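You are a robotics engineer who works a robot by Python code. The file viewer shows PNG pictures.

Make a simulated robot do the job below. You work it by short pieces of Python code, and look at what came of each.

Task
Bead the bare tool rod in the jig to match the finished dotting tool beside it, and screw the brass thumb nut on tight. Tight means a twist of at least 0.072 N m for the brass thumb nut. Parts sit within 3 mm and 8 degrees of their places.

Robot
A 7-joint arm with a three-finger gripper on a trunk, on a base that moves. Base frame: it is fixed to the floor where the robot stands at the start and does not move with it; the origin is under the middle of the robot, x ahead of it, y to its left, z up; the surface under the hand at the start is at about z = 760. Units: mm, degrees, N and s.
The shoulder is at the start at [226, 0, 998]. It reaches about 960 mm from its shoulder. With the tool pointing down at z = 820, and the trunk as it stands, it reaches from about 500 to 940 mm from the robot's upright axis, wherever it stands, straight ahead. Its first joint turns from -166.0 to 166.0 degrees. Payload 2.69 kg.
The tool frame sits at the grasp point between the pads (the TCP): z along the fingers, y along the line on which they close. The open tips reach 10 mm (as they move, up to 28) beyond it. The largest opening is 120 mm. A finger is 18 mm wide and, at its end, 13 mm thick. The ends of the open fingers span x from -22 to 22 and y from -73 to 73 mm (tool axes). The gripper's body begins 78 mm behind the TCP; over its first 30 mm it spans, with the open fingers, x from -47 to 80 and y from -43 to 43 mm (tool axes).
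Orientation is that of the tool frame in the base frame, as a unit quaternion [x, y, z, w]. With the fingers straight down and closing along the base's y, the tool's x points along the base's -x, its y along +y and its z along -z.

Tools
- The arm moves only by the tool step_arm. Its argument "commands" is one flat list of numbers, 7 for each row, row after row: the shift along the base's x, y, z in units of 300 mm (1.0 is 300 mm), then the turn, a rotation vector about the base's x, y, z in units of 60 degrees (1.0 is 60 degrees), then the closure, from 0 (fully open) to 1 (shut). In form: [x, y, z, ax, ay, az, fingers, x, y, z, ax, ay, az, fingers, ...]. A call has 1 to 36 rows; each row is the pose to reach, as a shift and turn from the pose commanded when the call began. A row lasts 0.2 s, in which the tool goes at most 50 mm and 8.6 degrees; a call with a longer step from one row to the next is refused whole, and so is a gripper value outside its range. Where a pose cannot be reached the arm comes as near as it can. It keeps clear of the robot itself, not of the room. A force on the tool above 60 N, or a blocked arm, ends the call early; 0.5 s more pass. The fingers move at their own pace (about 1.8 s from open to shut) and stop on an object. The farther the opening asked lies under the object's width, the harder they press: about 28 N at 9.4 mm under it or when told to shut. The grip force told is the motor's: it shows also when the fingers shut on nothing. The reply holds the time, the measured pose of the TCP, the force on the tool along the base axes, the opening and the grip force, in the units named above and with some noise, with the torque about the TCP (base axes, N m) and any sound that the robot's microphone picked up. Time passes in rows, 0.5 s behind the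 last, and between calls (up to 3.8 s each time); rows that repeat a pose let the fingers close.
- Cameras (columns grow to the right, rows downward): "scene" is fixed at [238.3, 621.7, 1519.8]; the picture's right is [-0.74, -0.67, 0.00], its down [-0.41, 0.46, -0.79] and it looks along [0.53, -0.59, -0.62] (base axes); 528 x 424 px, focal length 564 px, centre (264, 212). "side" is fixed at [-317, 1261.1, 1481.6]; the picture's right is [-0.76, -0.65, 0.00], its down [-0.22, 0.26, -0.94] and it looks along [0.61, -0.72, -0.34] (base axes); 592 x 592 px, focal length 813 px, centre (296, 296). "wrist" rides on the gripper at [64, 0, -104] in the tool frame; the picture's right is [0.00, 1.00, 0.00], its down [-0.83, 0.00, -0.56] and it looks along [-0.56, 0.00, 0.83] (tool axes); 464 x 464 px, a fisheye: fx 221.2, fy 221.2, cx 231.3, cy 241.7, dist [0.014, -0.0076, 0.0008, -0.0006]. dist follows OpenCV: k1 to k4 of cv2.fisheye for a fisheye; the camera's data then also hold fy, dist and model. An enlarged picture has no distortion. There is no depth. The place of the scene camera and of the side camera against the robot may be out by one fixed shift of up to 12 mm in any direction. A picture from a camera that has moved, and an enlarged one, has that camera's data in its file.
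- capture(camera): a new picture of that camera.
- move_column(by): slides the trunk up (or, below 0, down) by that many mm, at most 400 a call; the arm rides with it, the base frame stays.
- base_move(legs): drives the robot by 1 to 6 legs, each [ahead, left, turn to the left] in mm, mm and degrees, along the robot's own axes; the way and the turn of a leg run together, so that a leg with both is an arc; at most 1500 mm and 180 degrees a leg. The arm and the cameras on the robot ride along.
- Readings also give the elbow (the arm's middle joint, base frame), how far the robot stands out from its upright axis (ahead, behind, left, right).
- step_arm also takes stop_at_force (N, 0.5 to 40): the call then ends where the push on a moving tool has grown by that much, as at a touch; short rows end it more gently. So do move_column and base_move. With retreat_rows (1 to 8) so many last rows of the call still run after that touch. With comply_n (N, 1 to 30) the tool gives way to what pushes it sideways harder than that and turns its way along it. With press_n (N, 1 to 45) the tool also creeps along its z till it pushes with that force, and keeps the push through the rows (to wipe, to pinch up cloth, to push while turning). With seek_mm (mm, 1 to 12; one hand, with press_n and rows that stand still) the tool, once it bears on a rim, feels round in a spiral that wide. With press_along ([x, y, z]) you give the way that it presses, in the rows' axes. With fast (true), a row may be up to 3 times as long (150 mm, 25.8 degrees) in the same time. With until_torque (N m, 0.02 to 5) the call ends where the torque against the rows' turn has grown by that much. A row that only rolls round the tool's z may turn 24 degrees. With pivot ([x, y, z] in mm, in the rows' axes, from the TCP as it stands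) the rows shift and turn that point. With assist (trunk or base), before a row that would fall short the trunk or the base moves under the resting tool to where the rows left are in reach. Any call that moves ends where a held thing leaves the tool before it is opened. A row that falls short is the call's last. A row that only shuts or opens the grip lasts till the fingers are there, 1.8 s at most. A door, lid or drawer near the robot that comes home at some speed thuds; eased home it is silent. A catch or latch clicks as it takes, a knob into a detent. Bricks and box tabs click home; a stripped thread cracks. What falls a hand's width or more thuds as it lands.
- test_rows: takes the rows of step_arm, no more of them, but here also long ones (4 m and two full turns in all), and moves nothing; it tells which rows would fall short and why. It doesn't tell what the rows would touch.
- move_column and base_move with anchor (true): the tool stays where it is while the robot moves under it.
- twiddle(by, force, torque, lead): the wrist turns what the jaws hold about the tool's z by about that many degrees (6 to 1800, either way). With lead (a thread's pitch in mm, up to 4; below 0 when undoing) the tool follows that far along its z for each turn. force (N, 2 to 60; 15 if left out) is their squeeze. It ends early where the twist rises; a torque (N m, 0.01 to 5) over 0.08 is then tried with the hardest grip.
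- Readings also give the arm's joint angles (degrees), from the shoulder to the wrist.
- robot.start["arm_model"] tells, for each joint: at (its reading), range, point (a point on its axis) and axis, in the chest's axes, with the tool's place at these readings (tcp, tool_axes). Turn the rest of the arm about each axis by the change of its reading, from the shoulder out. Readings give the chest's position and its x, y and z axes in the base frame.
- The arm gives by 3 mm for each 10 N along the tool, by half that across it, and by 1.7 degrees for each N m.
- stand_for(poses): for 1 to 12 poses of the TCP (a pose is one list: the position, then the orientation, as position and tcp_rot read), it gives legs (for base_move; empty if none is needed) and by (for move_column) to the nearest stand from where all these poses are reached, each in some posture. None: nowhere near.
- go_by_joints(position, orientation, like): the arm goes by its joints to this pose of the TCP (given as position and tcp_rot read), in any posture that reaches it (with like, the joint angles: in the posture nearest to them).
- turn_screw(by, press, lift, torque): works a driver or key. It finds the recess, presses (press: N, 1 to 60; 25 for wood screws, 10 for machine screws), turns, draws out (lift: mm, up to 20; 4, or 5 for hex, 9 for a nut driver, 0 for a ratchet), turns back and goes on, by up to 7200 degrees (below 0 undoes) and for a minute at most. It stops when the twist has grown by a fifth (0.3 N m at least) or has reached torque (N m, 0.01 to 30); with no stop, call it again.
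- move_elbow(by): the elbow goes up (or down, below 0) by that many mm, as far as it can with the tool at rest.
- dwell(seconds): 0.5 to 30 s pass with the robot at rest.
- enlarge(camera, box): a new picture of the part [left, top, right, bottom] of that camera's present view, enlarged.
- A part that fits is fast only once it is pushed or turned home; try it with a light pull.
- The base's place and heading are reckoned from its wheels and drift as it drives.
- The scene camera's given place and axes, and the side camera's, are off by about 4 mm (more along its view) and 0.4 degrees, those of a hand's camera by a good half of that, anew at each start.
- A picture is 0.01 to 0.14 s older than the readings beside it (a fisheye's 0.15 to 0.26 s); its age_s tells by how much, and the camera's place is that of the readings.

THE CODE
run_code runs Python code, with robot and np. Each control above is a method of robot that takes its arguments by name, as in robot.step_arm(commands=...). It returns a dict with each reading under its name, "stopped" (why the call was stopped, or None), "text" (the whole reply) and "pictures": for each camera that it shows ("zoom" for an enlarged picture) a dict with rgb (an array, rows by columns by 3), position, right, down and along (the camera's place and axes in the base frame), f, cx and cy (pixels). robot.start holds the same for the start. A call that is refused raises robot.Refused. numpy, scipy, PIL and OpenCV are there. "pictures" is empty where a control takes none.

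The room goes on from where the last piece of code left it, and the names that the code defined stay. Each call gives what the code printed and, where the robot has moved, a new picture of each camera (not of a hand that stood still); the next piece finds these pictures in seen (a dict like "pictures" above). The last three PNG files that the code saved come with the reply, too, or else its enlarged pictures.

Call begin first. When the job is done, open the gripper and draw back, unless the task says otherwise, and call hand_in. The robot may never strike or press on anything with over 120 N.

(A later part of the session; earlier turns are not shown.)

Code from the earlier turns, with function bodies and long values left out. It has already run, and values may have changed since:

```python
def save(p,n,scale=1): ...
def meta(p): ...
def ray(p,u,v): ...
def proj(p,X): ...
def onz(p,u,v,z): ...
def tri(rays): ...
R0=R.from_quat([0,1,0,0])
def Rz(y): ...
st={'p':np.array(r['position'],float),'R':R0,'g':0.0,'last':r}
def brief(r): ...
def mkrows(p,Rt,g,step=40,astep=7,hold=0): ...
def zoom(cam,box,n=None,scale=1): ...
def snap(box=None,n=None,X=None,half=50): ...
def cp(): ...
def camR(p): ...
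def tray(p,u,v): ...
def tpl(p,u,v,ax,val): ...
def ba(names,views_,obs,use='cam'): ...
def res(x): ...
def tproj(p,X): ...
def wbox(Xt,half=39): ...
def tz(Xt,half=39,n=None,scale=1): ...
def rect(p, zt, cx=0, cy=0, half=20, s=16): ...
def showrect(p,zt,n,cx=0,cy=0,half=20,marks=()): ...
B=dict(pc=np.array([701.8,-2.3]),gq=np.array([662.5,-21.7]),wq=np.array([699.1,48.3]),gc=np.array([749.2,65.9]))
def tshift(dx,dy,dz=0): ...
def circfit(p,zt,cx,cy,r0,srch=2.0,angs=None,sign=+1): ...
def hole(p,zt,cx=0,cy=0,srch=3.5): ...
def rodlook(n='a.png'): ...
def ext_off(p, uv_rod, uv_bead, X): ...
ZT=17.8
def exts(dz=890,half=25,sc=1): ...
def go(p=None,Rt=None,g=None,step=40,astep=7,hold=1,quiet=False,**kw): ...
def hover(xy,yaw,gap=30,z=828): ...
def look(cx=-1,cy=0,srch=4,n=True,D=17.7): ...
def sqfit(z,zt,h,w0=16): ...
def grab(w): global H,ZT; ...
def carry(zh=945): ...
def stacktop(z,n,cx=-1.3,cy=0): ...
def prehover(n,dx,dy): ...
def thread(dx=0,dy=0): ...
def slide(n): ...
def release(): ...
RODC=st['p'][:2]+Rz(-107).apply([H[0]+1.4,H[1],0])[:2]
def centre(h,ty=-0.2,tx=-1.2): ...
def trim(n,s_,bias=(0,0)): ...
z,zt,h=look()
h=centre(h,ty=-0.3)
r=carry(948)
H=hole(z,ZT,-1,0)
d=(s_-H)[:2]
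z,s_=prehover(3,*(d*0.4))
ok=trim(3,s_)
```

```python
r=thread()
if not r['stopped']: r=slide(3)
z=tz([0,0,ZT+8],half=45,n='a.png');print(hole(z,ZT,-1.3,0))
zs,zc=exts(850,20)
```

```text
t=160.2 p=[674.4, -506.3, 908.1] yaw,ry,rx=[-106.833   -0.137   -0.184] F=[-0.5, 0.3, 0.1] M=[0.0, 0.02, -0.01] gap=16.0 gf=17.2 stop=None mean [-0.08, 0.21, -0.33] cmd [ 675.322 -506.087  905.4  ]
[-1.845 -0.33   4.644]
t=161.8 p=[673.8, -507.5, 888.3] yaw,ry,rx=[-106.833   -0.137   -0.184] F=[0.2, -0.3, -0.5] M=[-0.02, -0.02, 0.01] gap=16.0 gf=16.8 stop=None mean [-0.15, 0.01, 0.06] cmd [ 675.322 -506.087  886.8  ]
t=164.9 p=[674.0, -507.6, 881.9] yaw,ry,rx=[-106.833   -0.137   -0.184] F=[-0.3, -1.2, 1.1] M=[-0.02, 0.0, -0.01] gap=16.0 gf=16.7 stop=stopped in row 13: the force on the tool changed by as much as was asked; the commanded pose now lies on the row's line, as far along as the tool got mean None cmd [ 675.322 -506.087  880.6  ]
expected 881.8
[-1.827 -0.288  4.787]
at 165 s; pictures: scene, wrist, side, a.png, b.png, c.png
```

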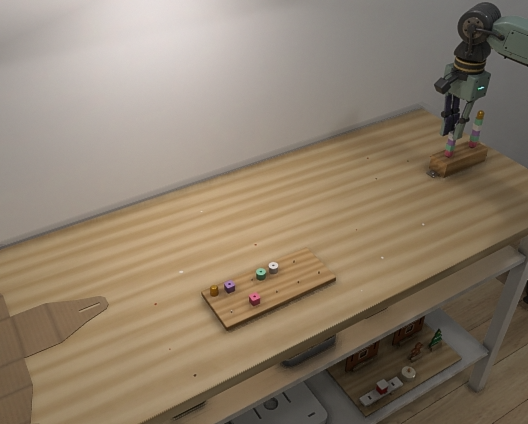

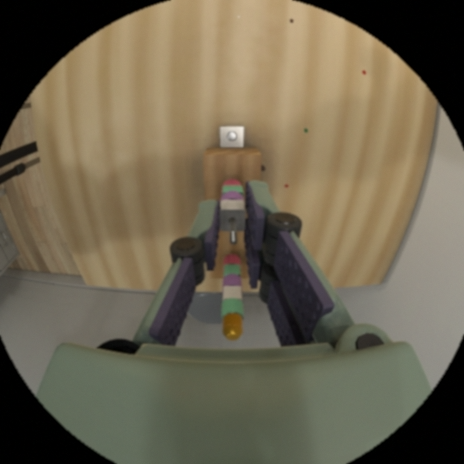

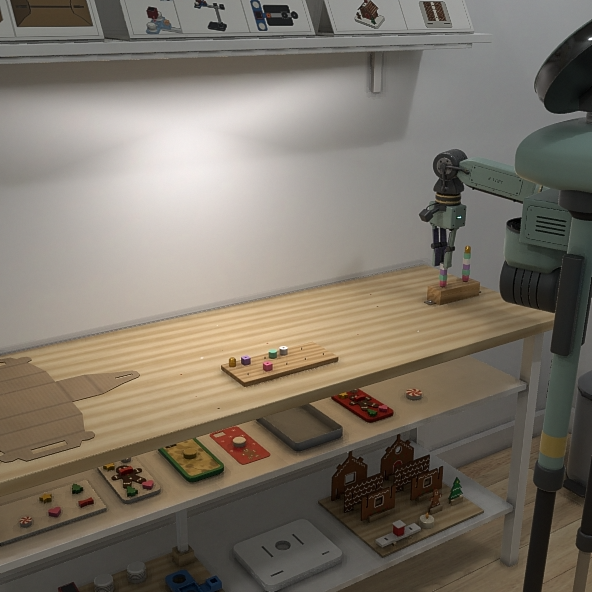

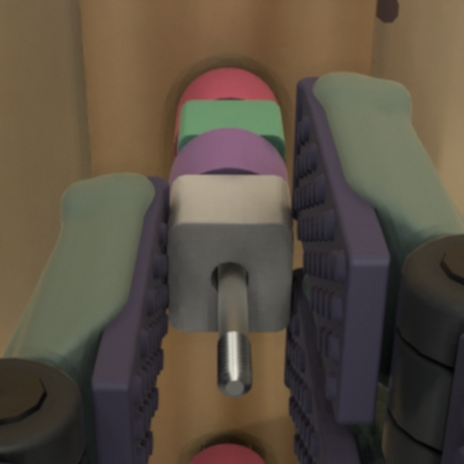

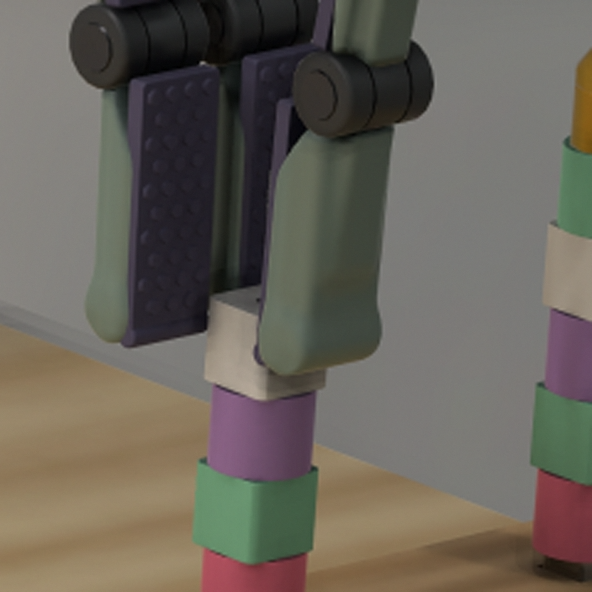

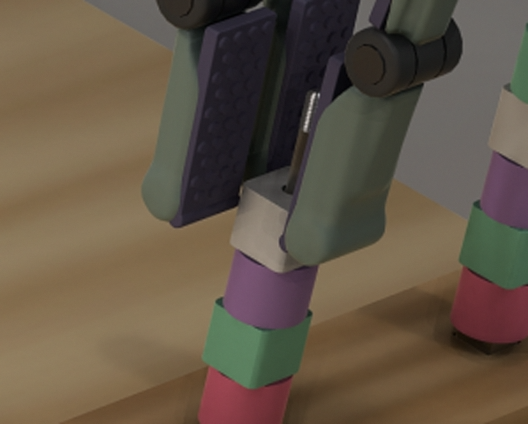

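```python
release()
zs=zoom('side',[420,235,490,305],'c.png')
r=hover(B['gc']+[0,1.5],-83,gap=31)
z,zt,h=look(srch=6)
```

```text
t=169.8 p=[675.7, -506.5, 966.2] yaw,ry,rx=[-106.833   -0.137   -0.184] F=[0.7, -0.2, -0.3] M=[-0.01, -0.02, -0.01] gap=31.6 gf=0.0 stop=None mean None cmd [ 675.322 -506.087  965.   ]
t=174.8 p=[749.1, 66.4, 827.8] yaw,ry,rx=[-82.944  -0.172  -0.152] F=[0.2, 0.0, -0.2] M=[-0.01, -0.03, -0.01] gap=31.6 gf=0.0 stop=None mean [-0.06, 0.41, -0.21] cmd [749.2  67.4 828. ]
zt 41.0 hole [3.029 1.089 4.59 ]
at 175 s; pictures: scene, wrist, side, c.png, a.png, b.png
```

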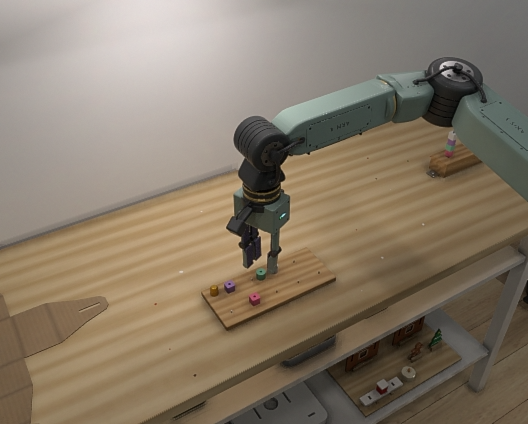

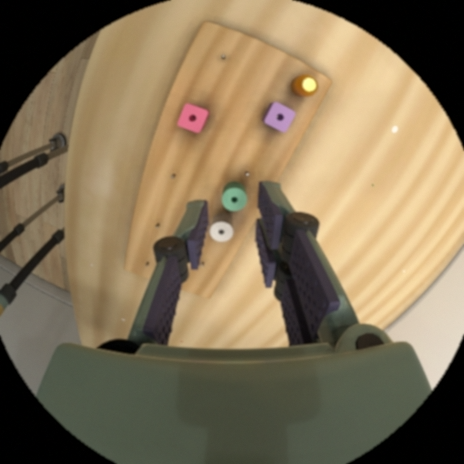

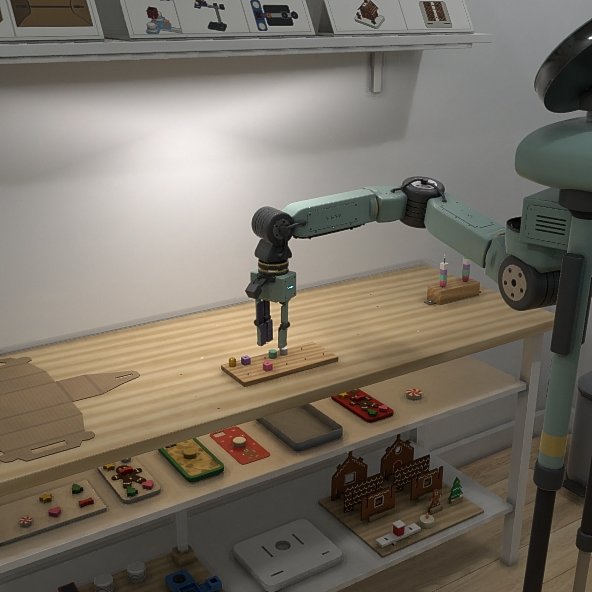

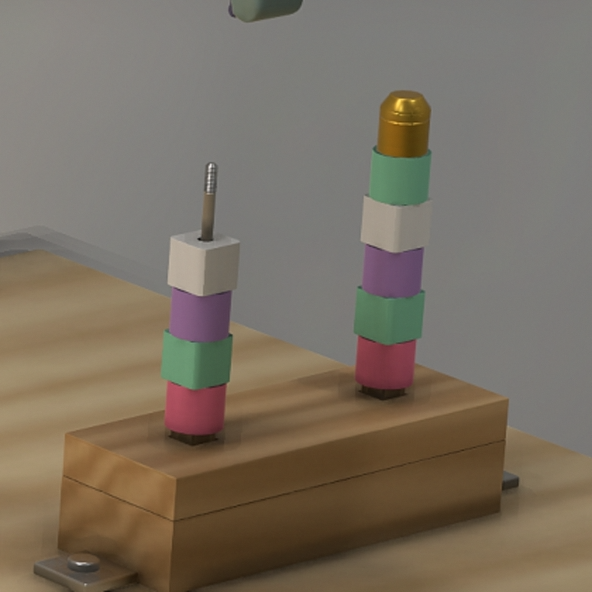

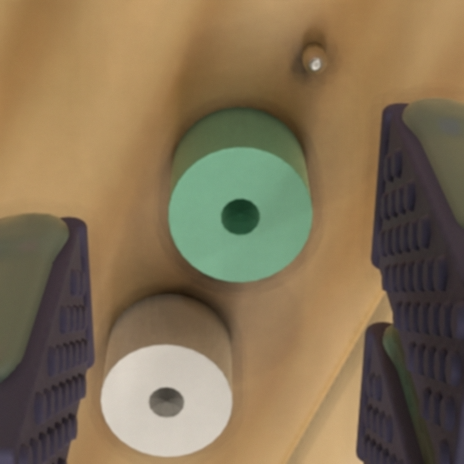

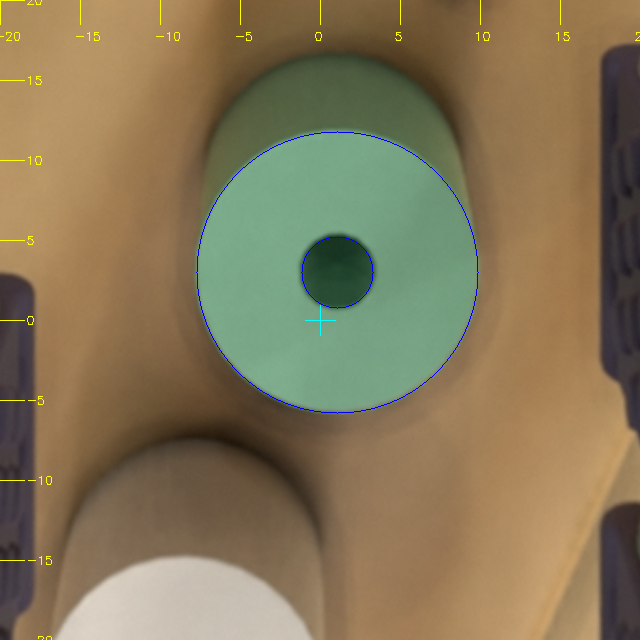

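```python
r=go(tshift(3.5,0.9,806.3-st['p'][2]),step=5,hold=2,stop_at_force=4);assert not r['stopped']
z,zt,h=look();h=centre(h,ty=0);print(h)
assert abs(h[1])<0.8 and abs(h[0]+1.2)<1.2
z=grab(17.7)
def outer(z,zt,h): return circfit(z,zt,h[0],h[1],8.8,0.4,sign=0)
print(outer(z,ZT,H))
def carry(zh=945):
    go([700,-100,965],min(-30,np.degrees(1)*0+yawnow()),quiet=True,hold=0)
    xy=RODC-Rz(-107).apply([H[0]+1.4,H[1],0])[:2]
    go([*xy,965],-107,hold=1,quiet=True)
    return go([*xy,zh],step=10,hold=2)
def yawnow(): return (st['R']*R0.inv()).as_euler('zyx',degrees=True)[0]
r=carry(948)
z=rodlook('a.png');H=hole(z,ZT,-1,0);s_=stacktop(z,4);print(H,s_)
d=(s_-H)[:2]
assert np.abs(d).max()<3
z,s_=prehover(4,*(d*0.4))
ok=trim(4,s_);print(ok)
zs,zc=exts(888,15)
```

```text
t=176.4 p=[749.1, 69.7, 808.1] yaw,ry,rx=[-82.944  -0.172  -0.152] F=[0.3, 0.1, 0.1] M=[0.03, 0.0, 0.0] gap=31.6 gf=0.1 stop=None mean [0.2, -0.11, 0.13] cmd [749.667  70.984 806.3  ]
zt 19.299999999999955 hole [-1.454  0.478  4.618]
[-1.454  0.478  4.618]
t=178.6 p=[749.1, 69.7, 808.1] yaw,ry,rx=[-82.944  -0.172  -0.152] F=[-0.1, -0.6, 0.2] M=[0.0, 0.01, -0.01] gap=18.1 gf=18.3 stop=None mean [-0.05, -0.01, 0.1] cmd [749.667  70.984 806.3  ]
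t=179.8 p=[748.9, 69.7, 820.4] yaw,ry,rx=[-82.944  -0.172  -0.152] F=[0.2, 0.6, -0.4] M=[-0.03, 0.01, 0.02] gap=18.1 gf=18.4 stop=None mean None cmd [749.667  70.984 818.3  ]
t=180.9 p=[746.9, 70.3, 879.4] yaw,ry,rx=[-82.944  -0.172  -0.152] F=[0.8, -0.5, -0.1] M=[0.02, -0.08, 0.03] gap=18.1 gf=19.1 stop=None mean [-0.07, 0.12, 0.6] cmd [749.667  70.984 878.3  ]
in hand 19.299999999999955 [-1.529 -0.036  4.592]
[-1.493 -0.012 17.634]
t=186.1 p=[675.7, -508.3, 950.5] yaw,ry,rx=[-106.741    0.      -0.   ] F=[0.3, -0.1, 0.0] M=[0.0, 0.01, -0.02] gap=18.1 gf=18.7 stop=None mean [-0.15, 0.03, -0.39] cmd [ 675.235 -506.895  948.   ]
[-1.483 -0.048  4.609] [-0.74  -1.66   4.569]
t=187.6 p=[673.8, -507.2, 926.4] yaw,ry,rx=[-106.741    0.      -0.   ] F=[1.2, 0.2, -0.4] M=[-0.04, 0.0, -0.02] gap=18.1 gf=18.5 stop=None mean [0.44, 0.14, -0.23] cmd [ 674.705 -506.422  924.9  ]
stack [-0.505  0.01   4.587] hand [-1.483 -0.048  4.609] diff [0.978 0.057]
diff [0.525 0.099]
True
at 188 s; pictures: scene, wrist, side, a.png, b.png, c.png
```

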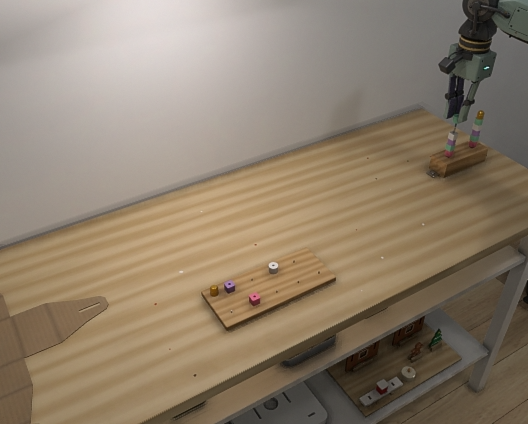

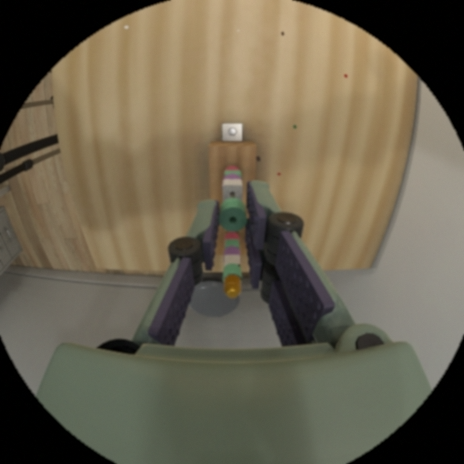

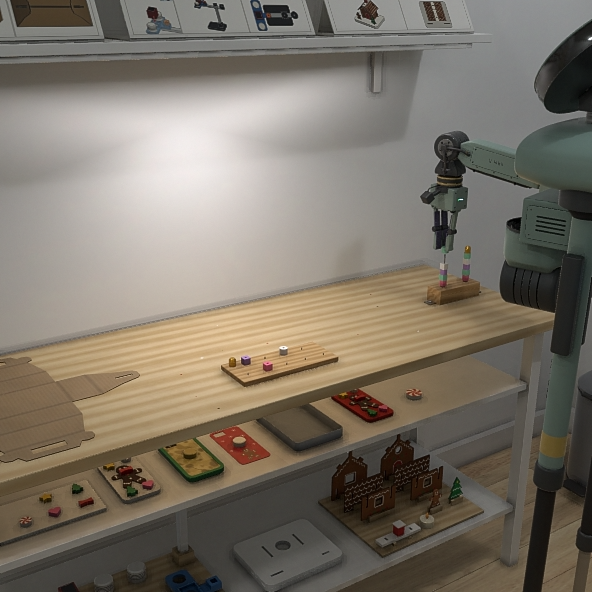

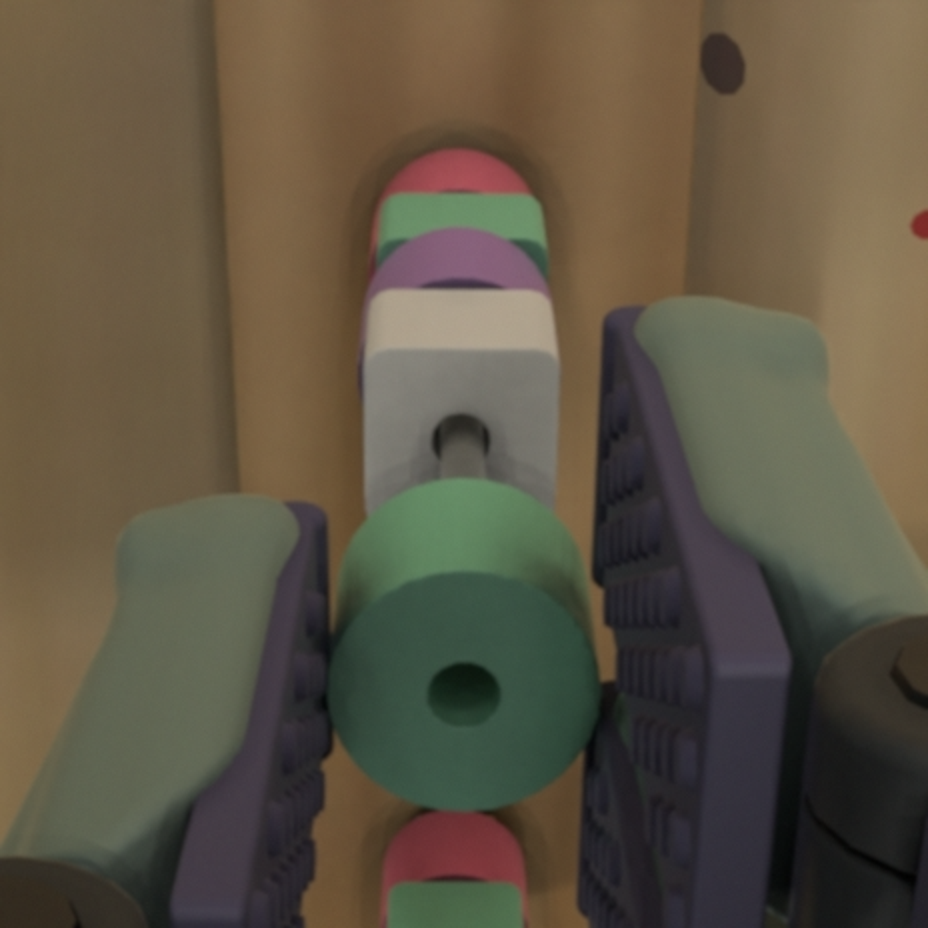

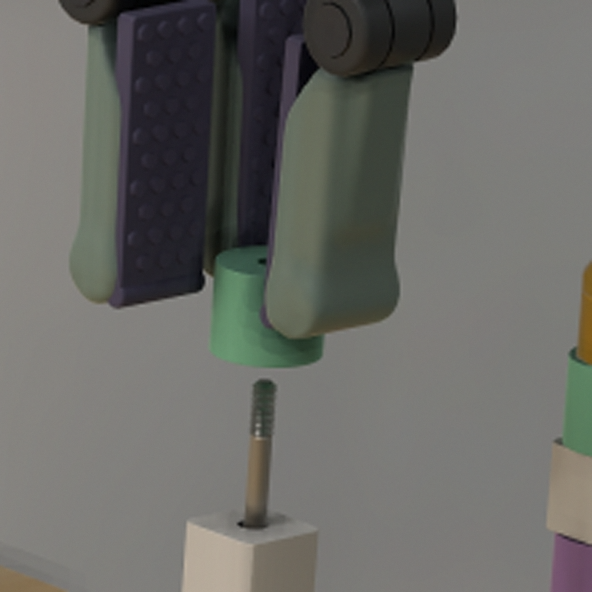

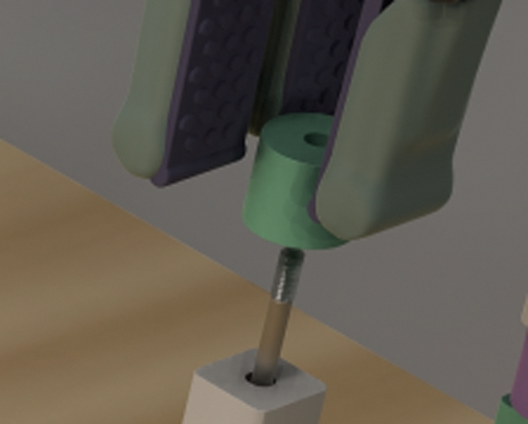

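```python
r=thread()
if not r['stopped']: r=slide(4)
z=tz([0,0,ZT+8],half=45,n='a.png');print(hole(z,ZT,-1.3,0))
zs,zc=exts(868,20)
```

```text
t=191.7 p=[675.6, -506.7, 907.7] yaw,ry,rx=[-106.741    0.      -0.   ] F=[-0.2, 0.1, -0.3] M=[-0.01, -0.01, 0.0] gap=18.1 gf=17.6 stop=None mean [-0.06, 0.21, -0.42] cmd [ 674.872 -505.962  905.9  ]
[-1.45  -0.037  4.589]
t=192.7 p=[674.1, -507.0, 904.6] yaw,ry,rx=[-106.741    0.      -0.   ] F=[0.1, 0.3, -0.2] M=[-0.01, -0.01, 0.01] gap=18.1 gf=18.2 stop=None mean [0.2, -0.11, -0.01] cmd [ 674.872 -505.962  902.9  ]
t=195.8 p=[675.0, -507.0, 897.8] yaw,ry,rx=[-106.741    0.      -0.   ] F=[0.9, 0.3, 0.6] M=[0.02, -0.01, 0.01] gap=18.1 gf=18.5 stop=stopped in row 13: the force on the tool changed by as much as was asked; the commanded pose now lies on the row's line, as far along as the tool got mean None cmd [ 674.872 -505.962  896.5  ]
expected 897.9
[-1.609  0.105  4.962]
at 196 s; pictures: scene, wrist, side, a.png, b.png, c.png
```

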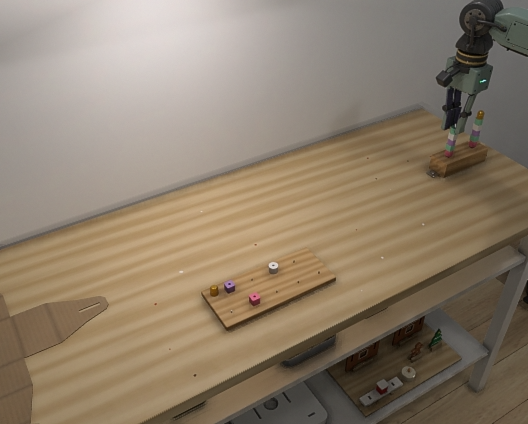

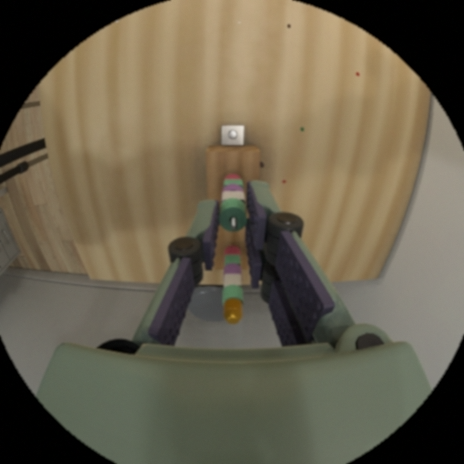

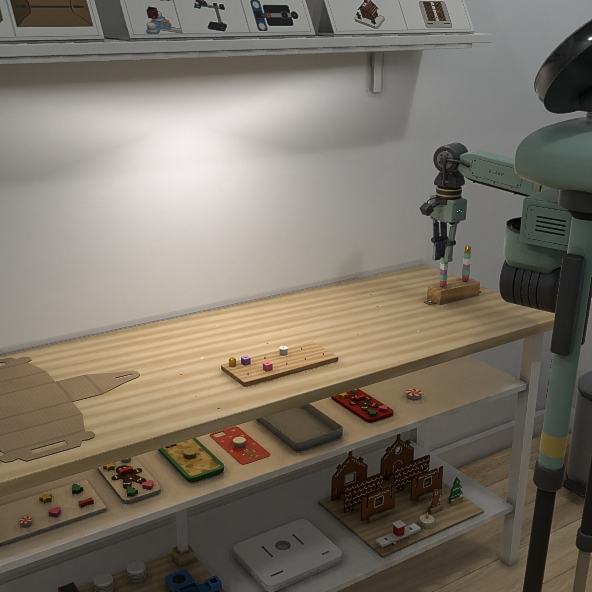

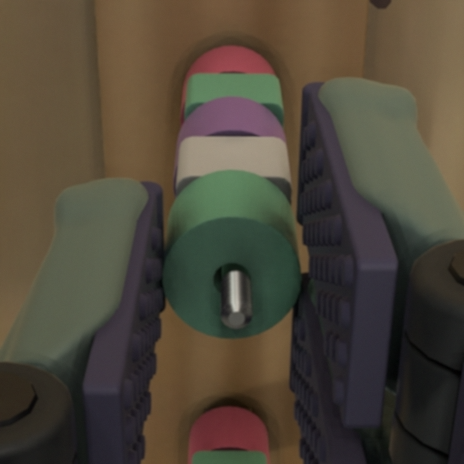

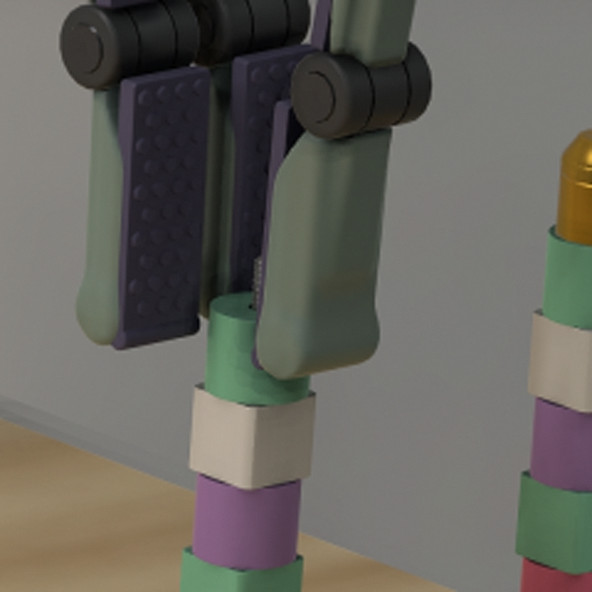

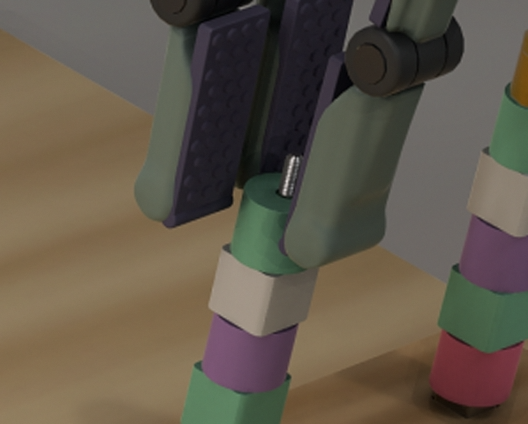

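```python
go(g=1-32/120,hold=2,quiet=True)
r=go([*st['p'][:2],920],step=6,hold=2,stop_at_force=5)
ZS=879.0
cal=[]
def stack5(n=None,cx=-1.3,cy=0):
    zt=st['p'][2]+0.5-ZS
    z=tz([0,0,zt],n=n)
    o=circfit(z,zt,cx,cy,8.8,4,sign=0,angs=np.arange(50,311,4))
    if n: showrect(z,zt,'b.png',marks=[(o[0],o[1],o[2]/2)])
    return o
for yaw in [-107,-152,-197,-242,-287,-197,-107,-50,-107]:
    r=go(None,yaw,hold=2,quiet=True)
    o=stack5('a.png');cal.append((yaw,o,r['position'],r['joint angles']));print(yaw,o,r['position'],r['joint angles'])
```

```text
t=198.5 p=[673.7, -507.6, 921.8] yaw,ry,rx=[-106.741    0.      -0.   ] F=[-0.7, 1.3, 0.3] M=[-0.02, -0.01, -0.01] gap=32.4 gf=0.0 stop=None mean [0.18, -0.09, 0.15] cmd [ 674.872 -505.962  920.   ]
-107 [-1.211  0.146 17.629] [673.7, -507.7, 921.7] [88.3, 103.7, -80.4, 89.8, -76.1, 99.4, -69.4]
-152 [-0.303  2.539 17.503] [673.8, -507.2, 921.6] [88.7, 106.8, -83.4, 89.8, -73.1, 96.4, -25.0]
-197 [ 1.231  2.376 17.506] [674.5, -507.0, 920.8] [88.8, 110.5, -87.1, 89.5, -69.5, 93.1, 18.6]
-242 [ 2.183  1.187 17.599] [674.3, -507.0, 921.3] [88.9, 111.8, -88.5, 89.6, -68.2, 91.7, 63.3]
-287 [ 3.094 -0.397 17.451] [674.6, -505.6, 921.5] [88.9, 110.3, -86.7, 89.4, -69.6, 93.4, 108.7]
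-197 [ 0.793  2.421 17.55 ] [675.5, -507.7, 920.3] [88.2, 104.0, -80.5, 89.7, -75.9, 99.3, 20.5]
-107 [-1.962  0.053 17.525] [674.1, -506.2, 921.5] [88.1, 103.3, -79.9, 89.7, -76.5, 99.9, -69.4]
-50 [ 0.248 -2.325 17.411] [675.2, -508.3, 921.6] [87.9, 102.8, -79.4, 89.4, -77.0, 100.5, -126.5]
-107 [-1.352 -0.377 17.638] [675.1, -505.9, 921.3] [88.5, 106.4, -82.9, 89.5, -73.5, 97.0, -70.2]
at 218 s; pictures: scene, wrist, side, a.png, b.png
```

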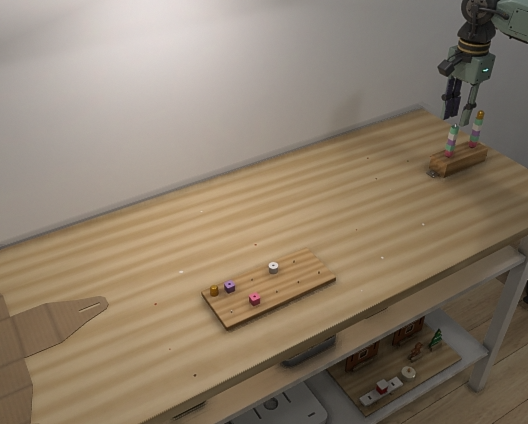

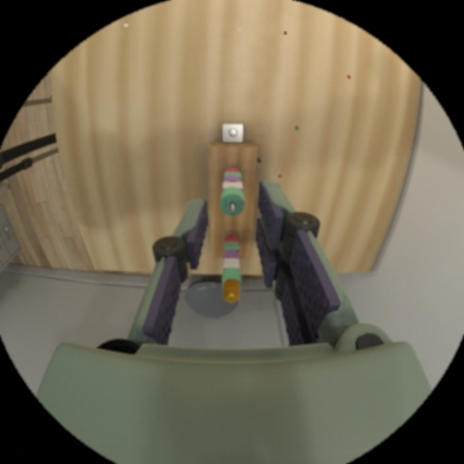

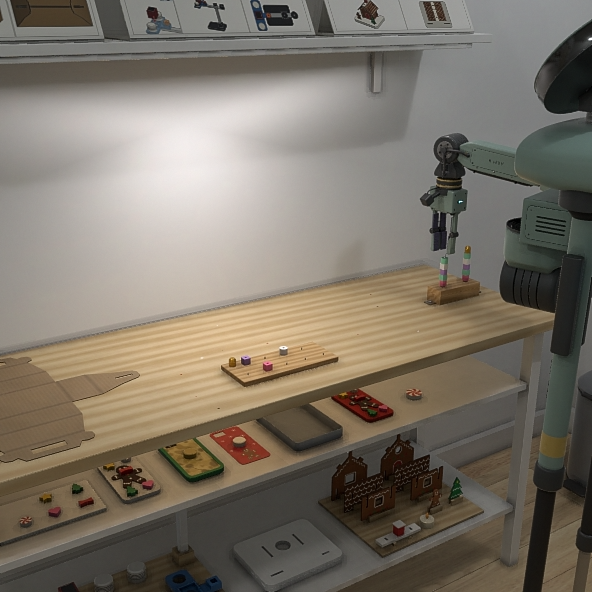

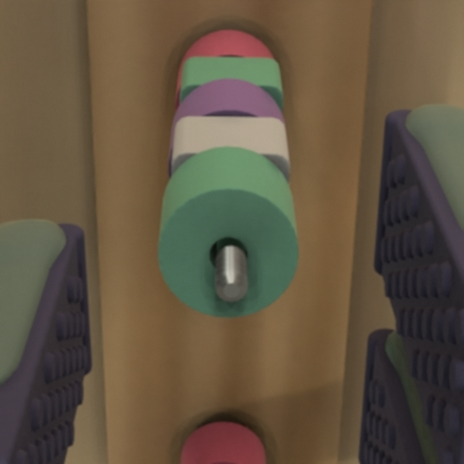

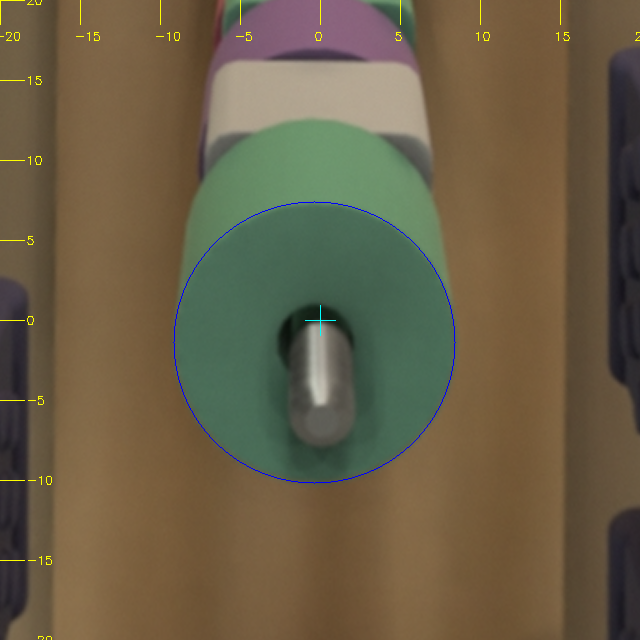

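```python
A=[];b=[]
for yaw,o,_,_ in cal:
    M=Rz(yaw).inv().as_matrix()[:2,:2];A.append(np.c_[np.eye(2),M]);b.append(o[:2])
sol=np.linalg.lstsq(np.vstack(A),np.concatenate(b),rcond=None)[0];print('axis',sol[:2],'world offset of stack',sol[2:],'cmd',st['p'])
AXIS_W=st['p'][:2]+sol[2:];print(AXIS_W)
r=go([*st['p'][:2],965],hold=1)
zs=zoom('side',[425,235,485,295],'a.png',1.5);print(meta(zs))
zn=zoom('side',[218,345,258,385],'b.png',1.5);print(meta(zn))
zn2=zoom('scene',[198,272,240,306],'c.png',1.5);print(meta(zn2))
```

```text
axis [ 0.943 -0.076] world offset of stack [-0.602 -2.281] cmd [ 674.872 -505.962  920.   ]
[ 674.27  -508.244]
t=218.6 p=[673.4, -507.7, 963.9] yaw,ry,rx=[-106.512    0.16     0.023] F=[-0.9, 0.7, -1.3] M=[0.06, 0.01, -0.01] gap=32.4 gf=0.1 stop=None mean None cmd [ 674.872 -505.962  965.   ]
{'position': array([-317. , 1261.1, 1481.6]), 'right': array([-0.763, -0.646,  0.   ]), 'down': array([-0.218,  0.258, -0.941]), 'along': array([ 0.608, -0.719, -0.338]), 'f': 8024.1, 'cx': -1272.8, 'cy': 601.9, 'age_s': 0.087}
{'position': array([-317. , 1261.1, 1481.6]), 'right': array([-0.763, -0.646,  0.   ]), 'down': array([-0.218,  0.258, -0.941]), 'along': array([ 0.608, -0.719, -0.338]), 'f': 12036.1, 'cx': 1154.4, 'cy': -725.2, 'age_s': 0.087}
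{'position': array([ 238.3,  621.7, 1519.8]), 'right': array([-0.743, -0.67 ,  0.   ]), 'down': array([-0.412,  0.457, -0.788]), 'along': array([ 0.528, -0.585, -0.615]), 'f': 7030.0, 'cx': 825.2, 'cy': -748.2, 'age_s': 0.096}
at 219 s; pictures: scene, wrist, side, a.png, b.png, c.png
```

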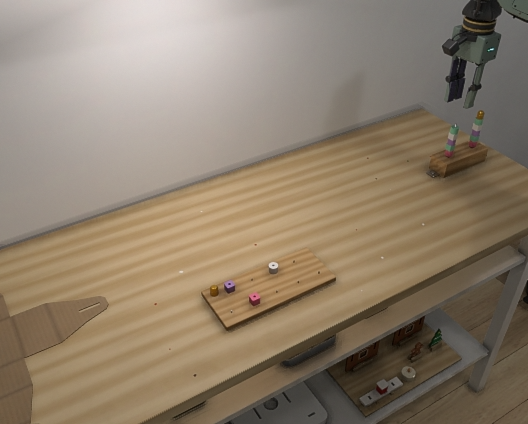

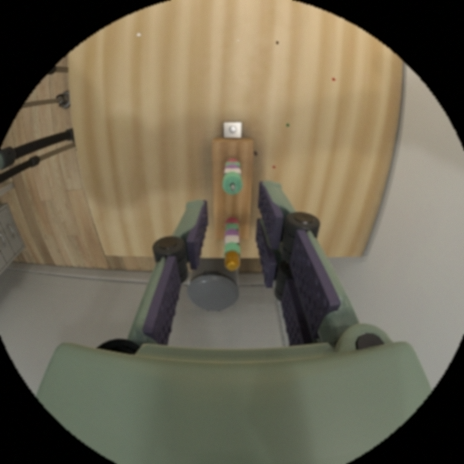

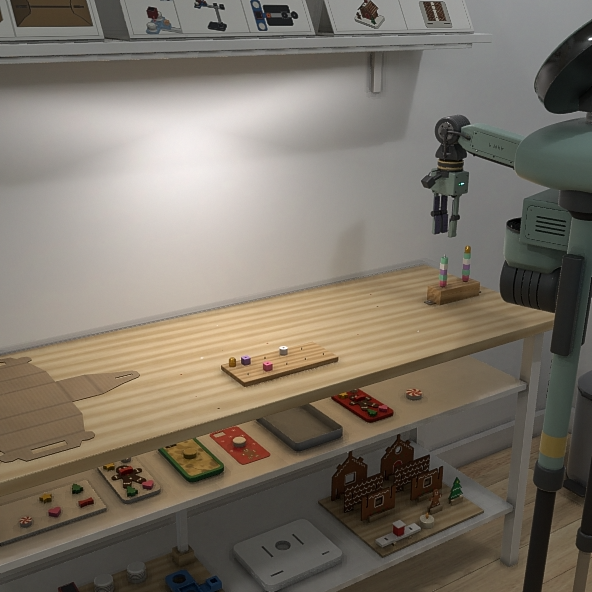

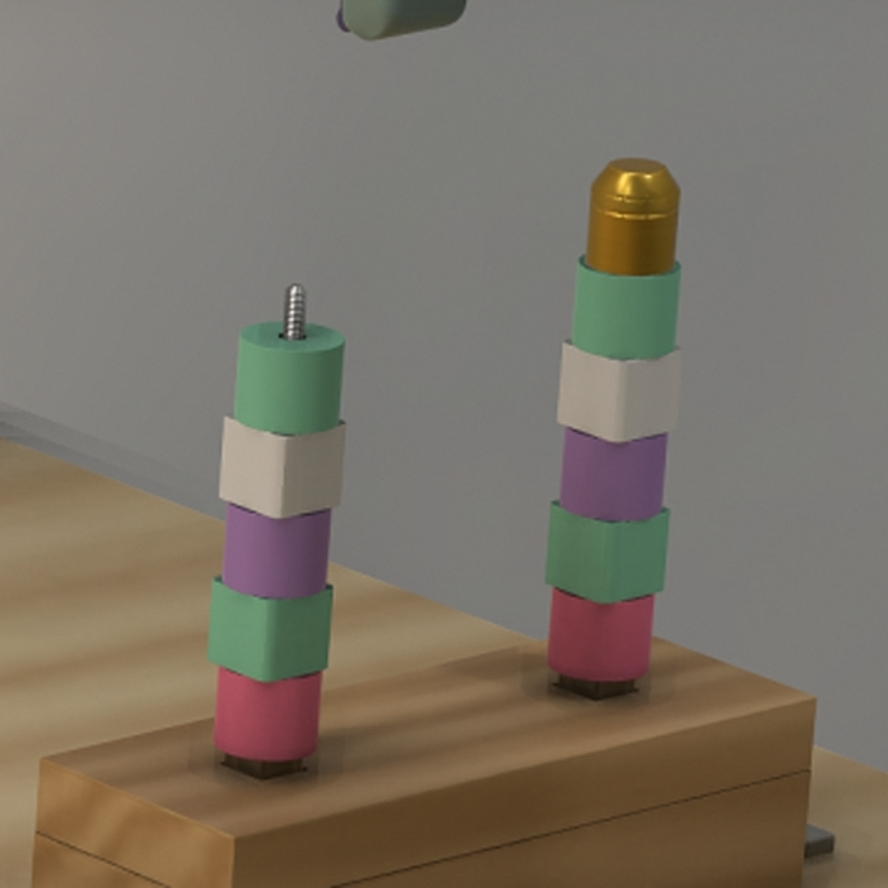

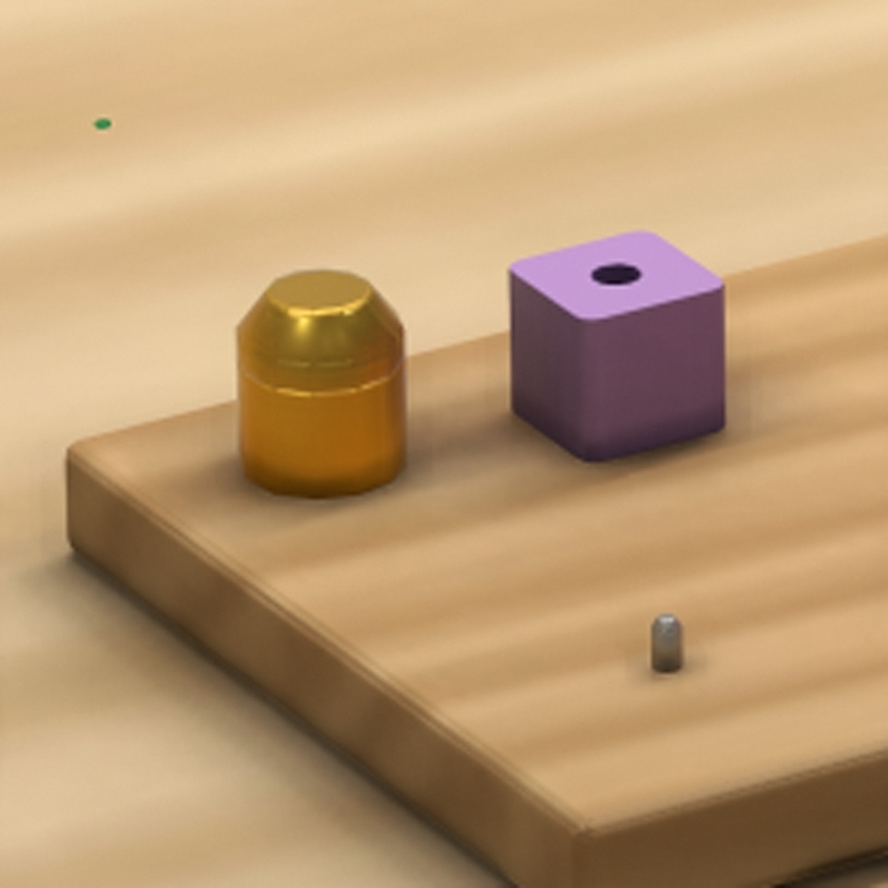

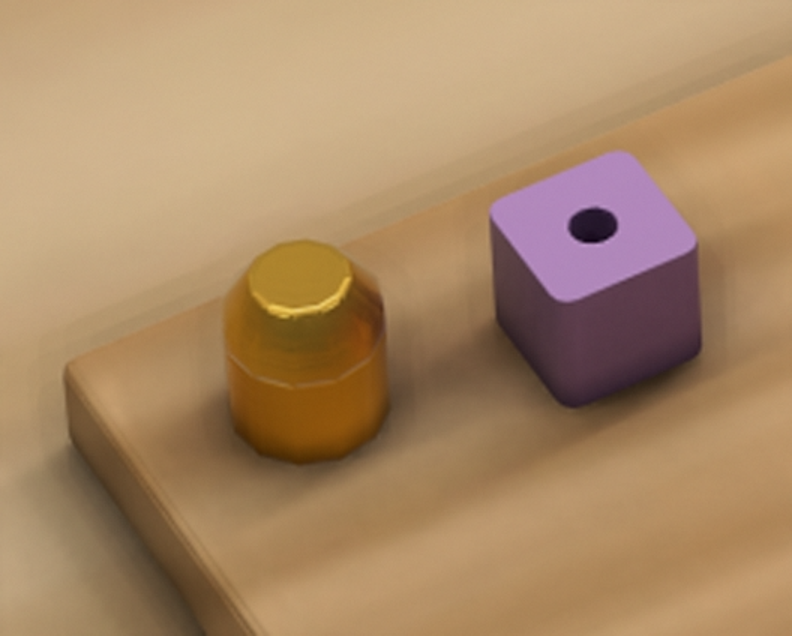

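```python
ZB=784.9;ZS=875.2;ZN=ZB+3
r=hover(np.array([783.5,157.5]),-97,gap=29,z=830)
def nutlook(cx=-0.8,cy=0,srch=5,zt=None):
    zt=st['p'][2]+0.5-ZN if zt is None else zt
    z=tz([0,0,zt+3],n='a.png');h=circfit(z,zt,cx,cy,4.7,srch,sign=0)
    showrect(z,zt,'b.png',marks=[(h[0],h[1],h[2]/2)]);print('zt',zt,'nut top',h)
    return z,zt,h
z,zt,h=nutlook()
zq=tz([-27,-10,zt+3]);hq=hole(zq,zt+3,-27,-10,6);print('cube',hq)
```

```text
t=224.4 p=[784.8, 157.5, 830.9] yaw,ry,rx=[-96.971   0.076   0.086] F=[-0.1, -0.3, -0.6] M=[-0.01, 0.01, -0.02] gap=29.1 gf=0.0 stop=None mean [0.06, -0.23, -0.25] cmd [783.5 157.5 830. ]
zt 42.60000000000002 nut top [-2.568  1.351  8.841]
cube [-29.928  -9.728   4.658]
at 224 s; pictures: scene, wrist, side, a.png, b.png
```

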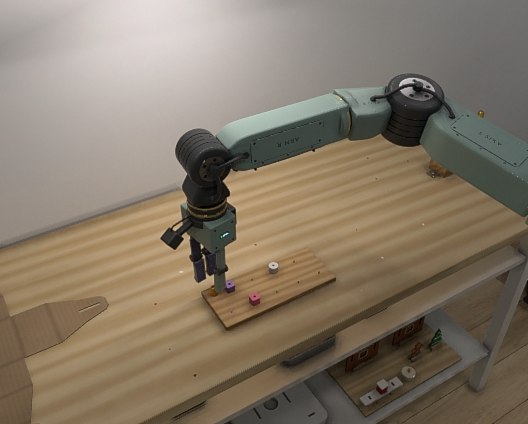

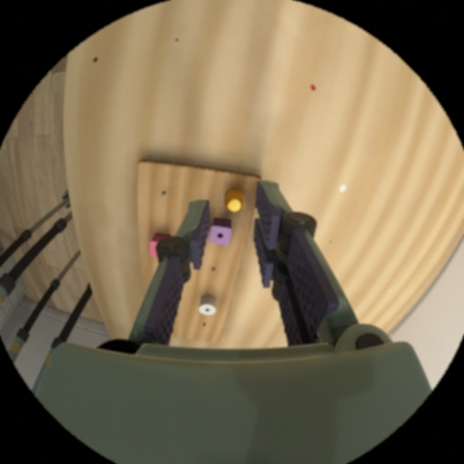

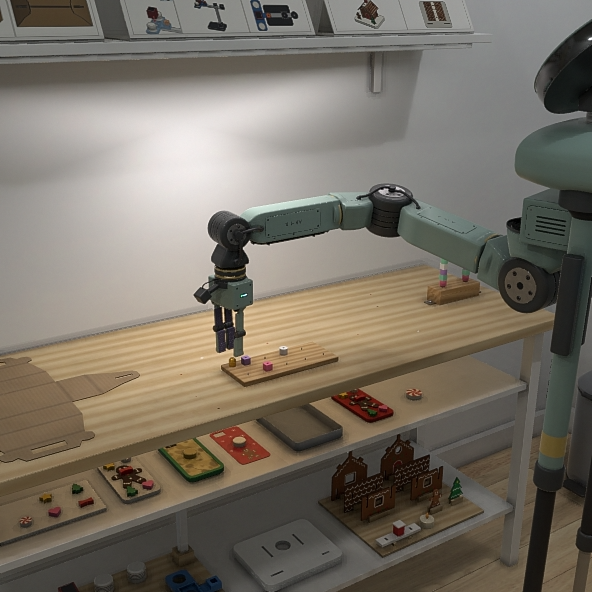

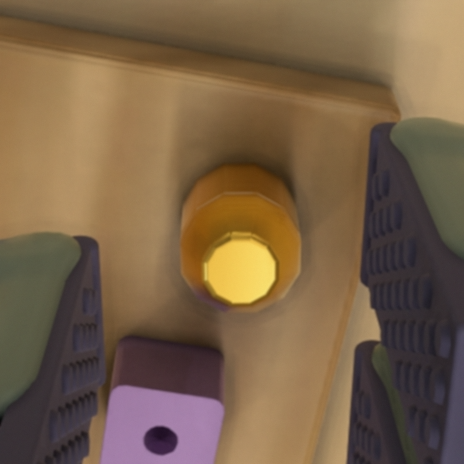

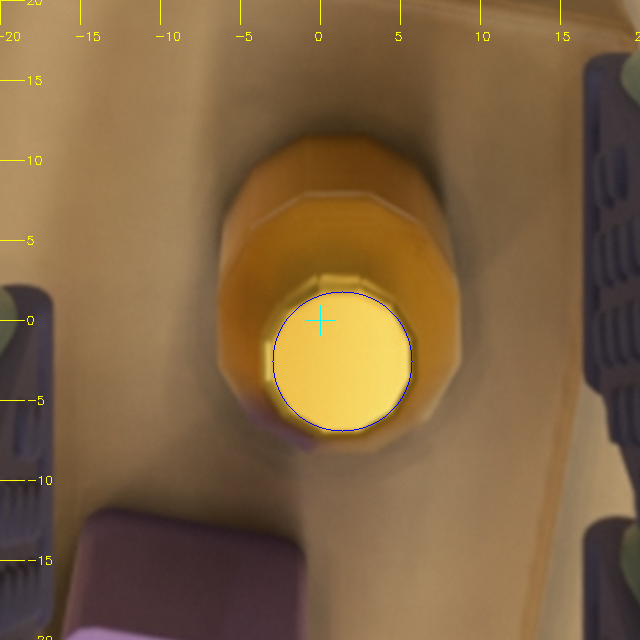

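```python
r=go(tshift(-1.3,1.0,801.6-st['p'][2]),step=4,hold=2,stop_at_force=3);assert not r['stopped']
def nutlook(cx=-0.8,cy=0,srch=3,zt=None):
    zt=st['p'][2]+0.5-ZN if zt is None else zt
    z=tz([0,0,zt+3],n='a.png');h=circfit(z,zt,cx,cy,4.4,srch,sign=0)
    showrect(z,zt,'b.png',marks=[(h[0],h[1],h[2]/2)]);print('zt',zt,'nut top',h)
    return z,zt,h
z,zt,h=nutlook()
for i in range(6):
    ex,ey=h[0]+0.8,h[1]+0.15
    if abs(ex)<0.4 and abs(ey)<0.5: break
    go(tshift(ex*0.55,ey*0.5,0),hold=2,quiet=True);z,zt,h=nutlook()
zq=tz([-27,-10,zt+3]);hq=hole(zq,zt+3,-28,-11,3);print('cube',hq,sqfit(zq,zt+3,hq))
zn=zoom('side',[210,335,260,385],'c.png',1)
```

```text
t=226.6 p=[783.1, 154.2, 802.3] yaw,ry,rx=[-96.971   0.076   0.086] F=[-0.6, 0.5, 1.3] M=[0.02, 0.0, -0.01] gap=29.1 gf=0.1 stop=None mean [-0.32, 0.03, -0.23] cmd [784.334 156.088 801.6  ]
zt 14.200000000000045 nut top [-0.677  1.31   8.904]
zt 14.200000000000045 nut top [-0.215 -0.525  8.831]
zt 14.200000000000045 nut top [-1.049  0.486  8.877]
zt 14.200000000000045 nut top [-1.037  0.442  8.884]
zt 14.200000000000045 nut top [ 0.275 -0.368  8.761]
zt 14.200000000000045 nut top [-1.13  -0.362  8.777]
cube [-28.547 -11.396   4.696] (np.float64(10.0), np.float64(16.199999999999996))
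at 230 s; pictures: scene, wrist, side, a.png, b.png, c.png
```

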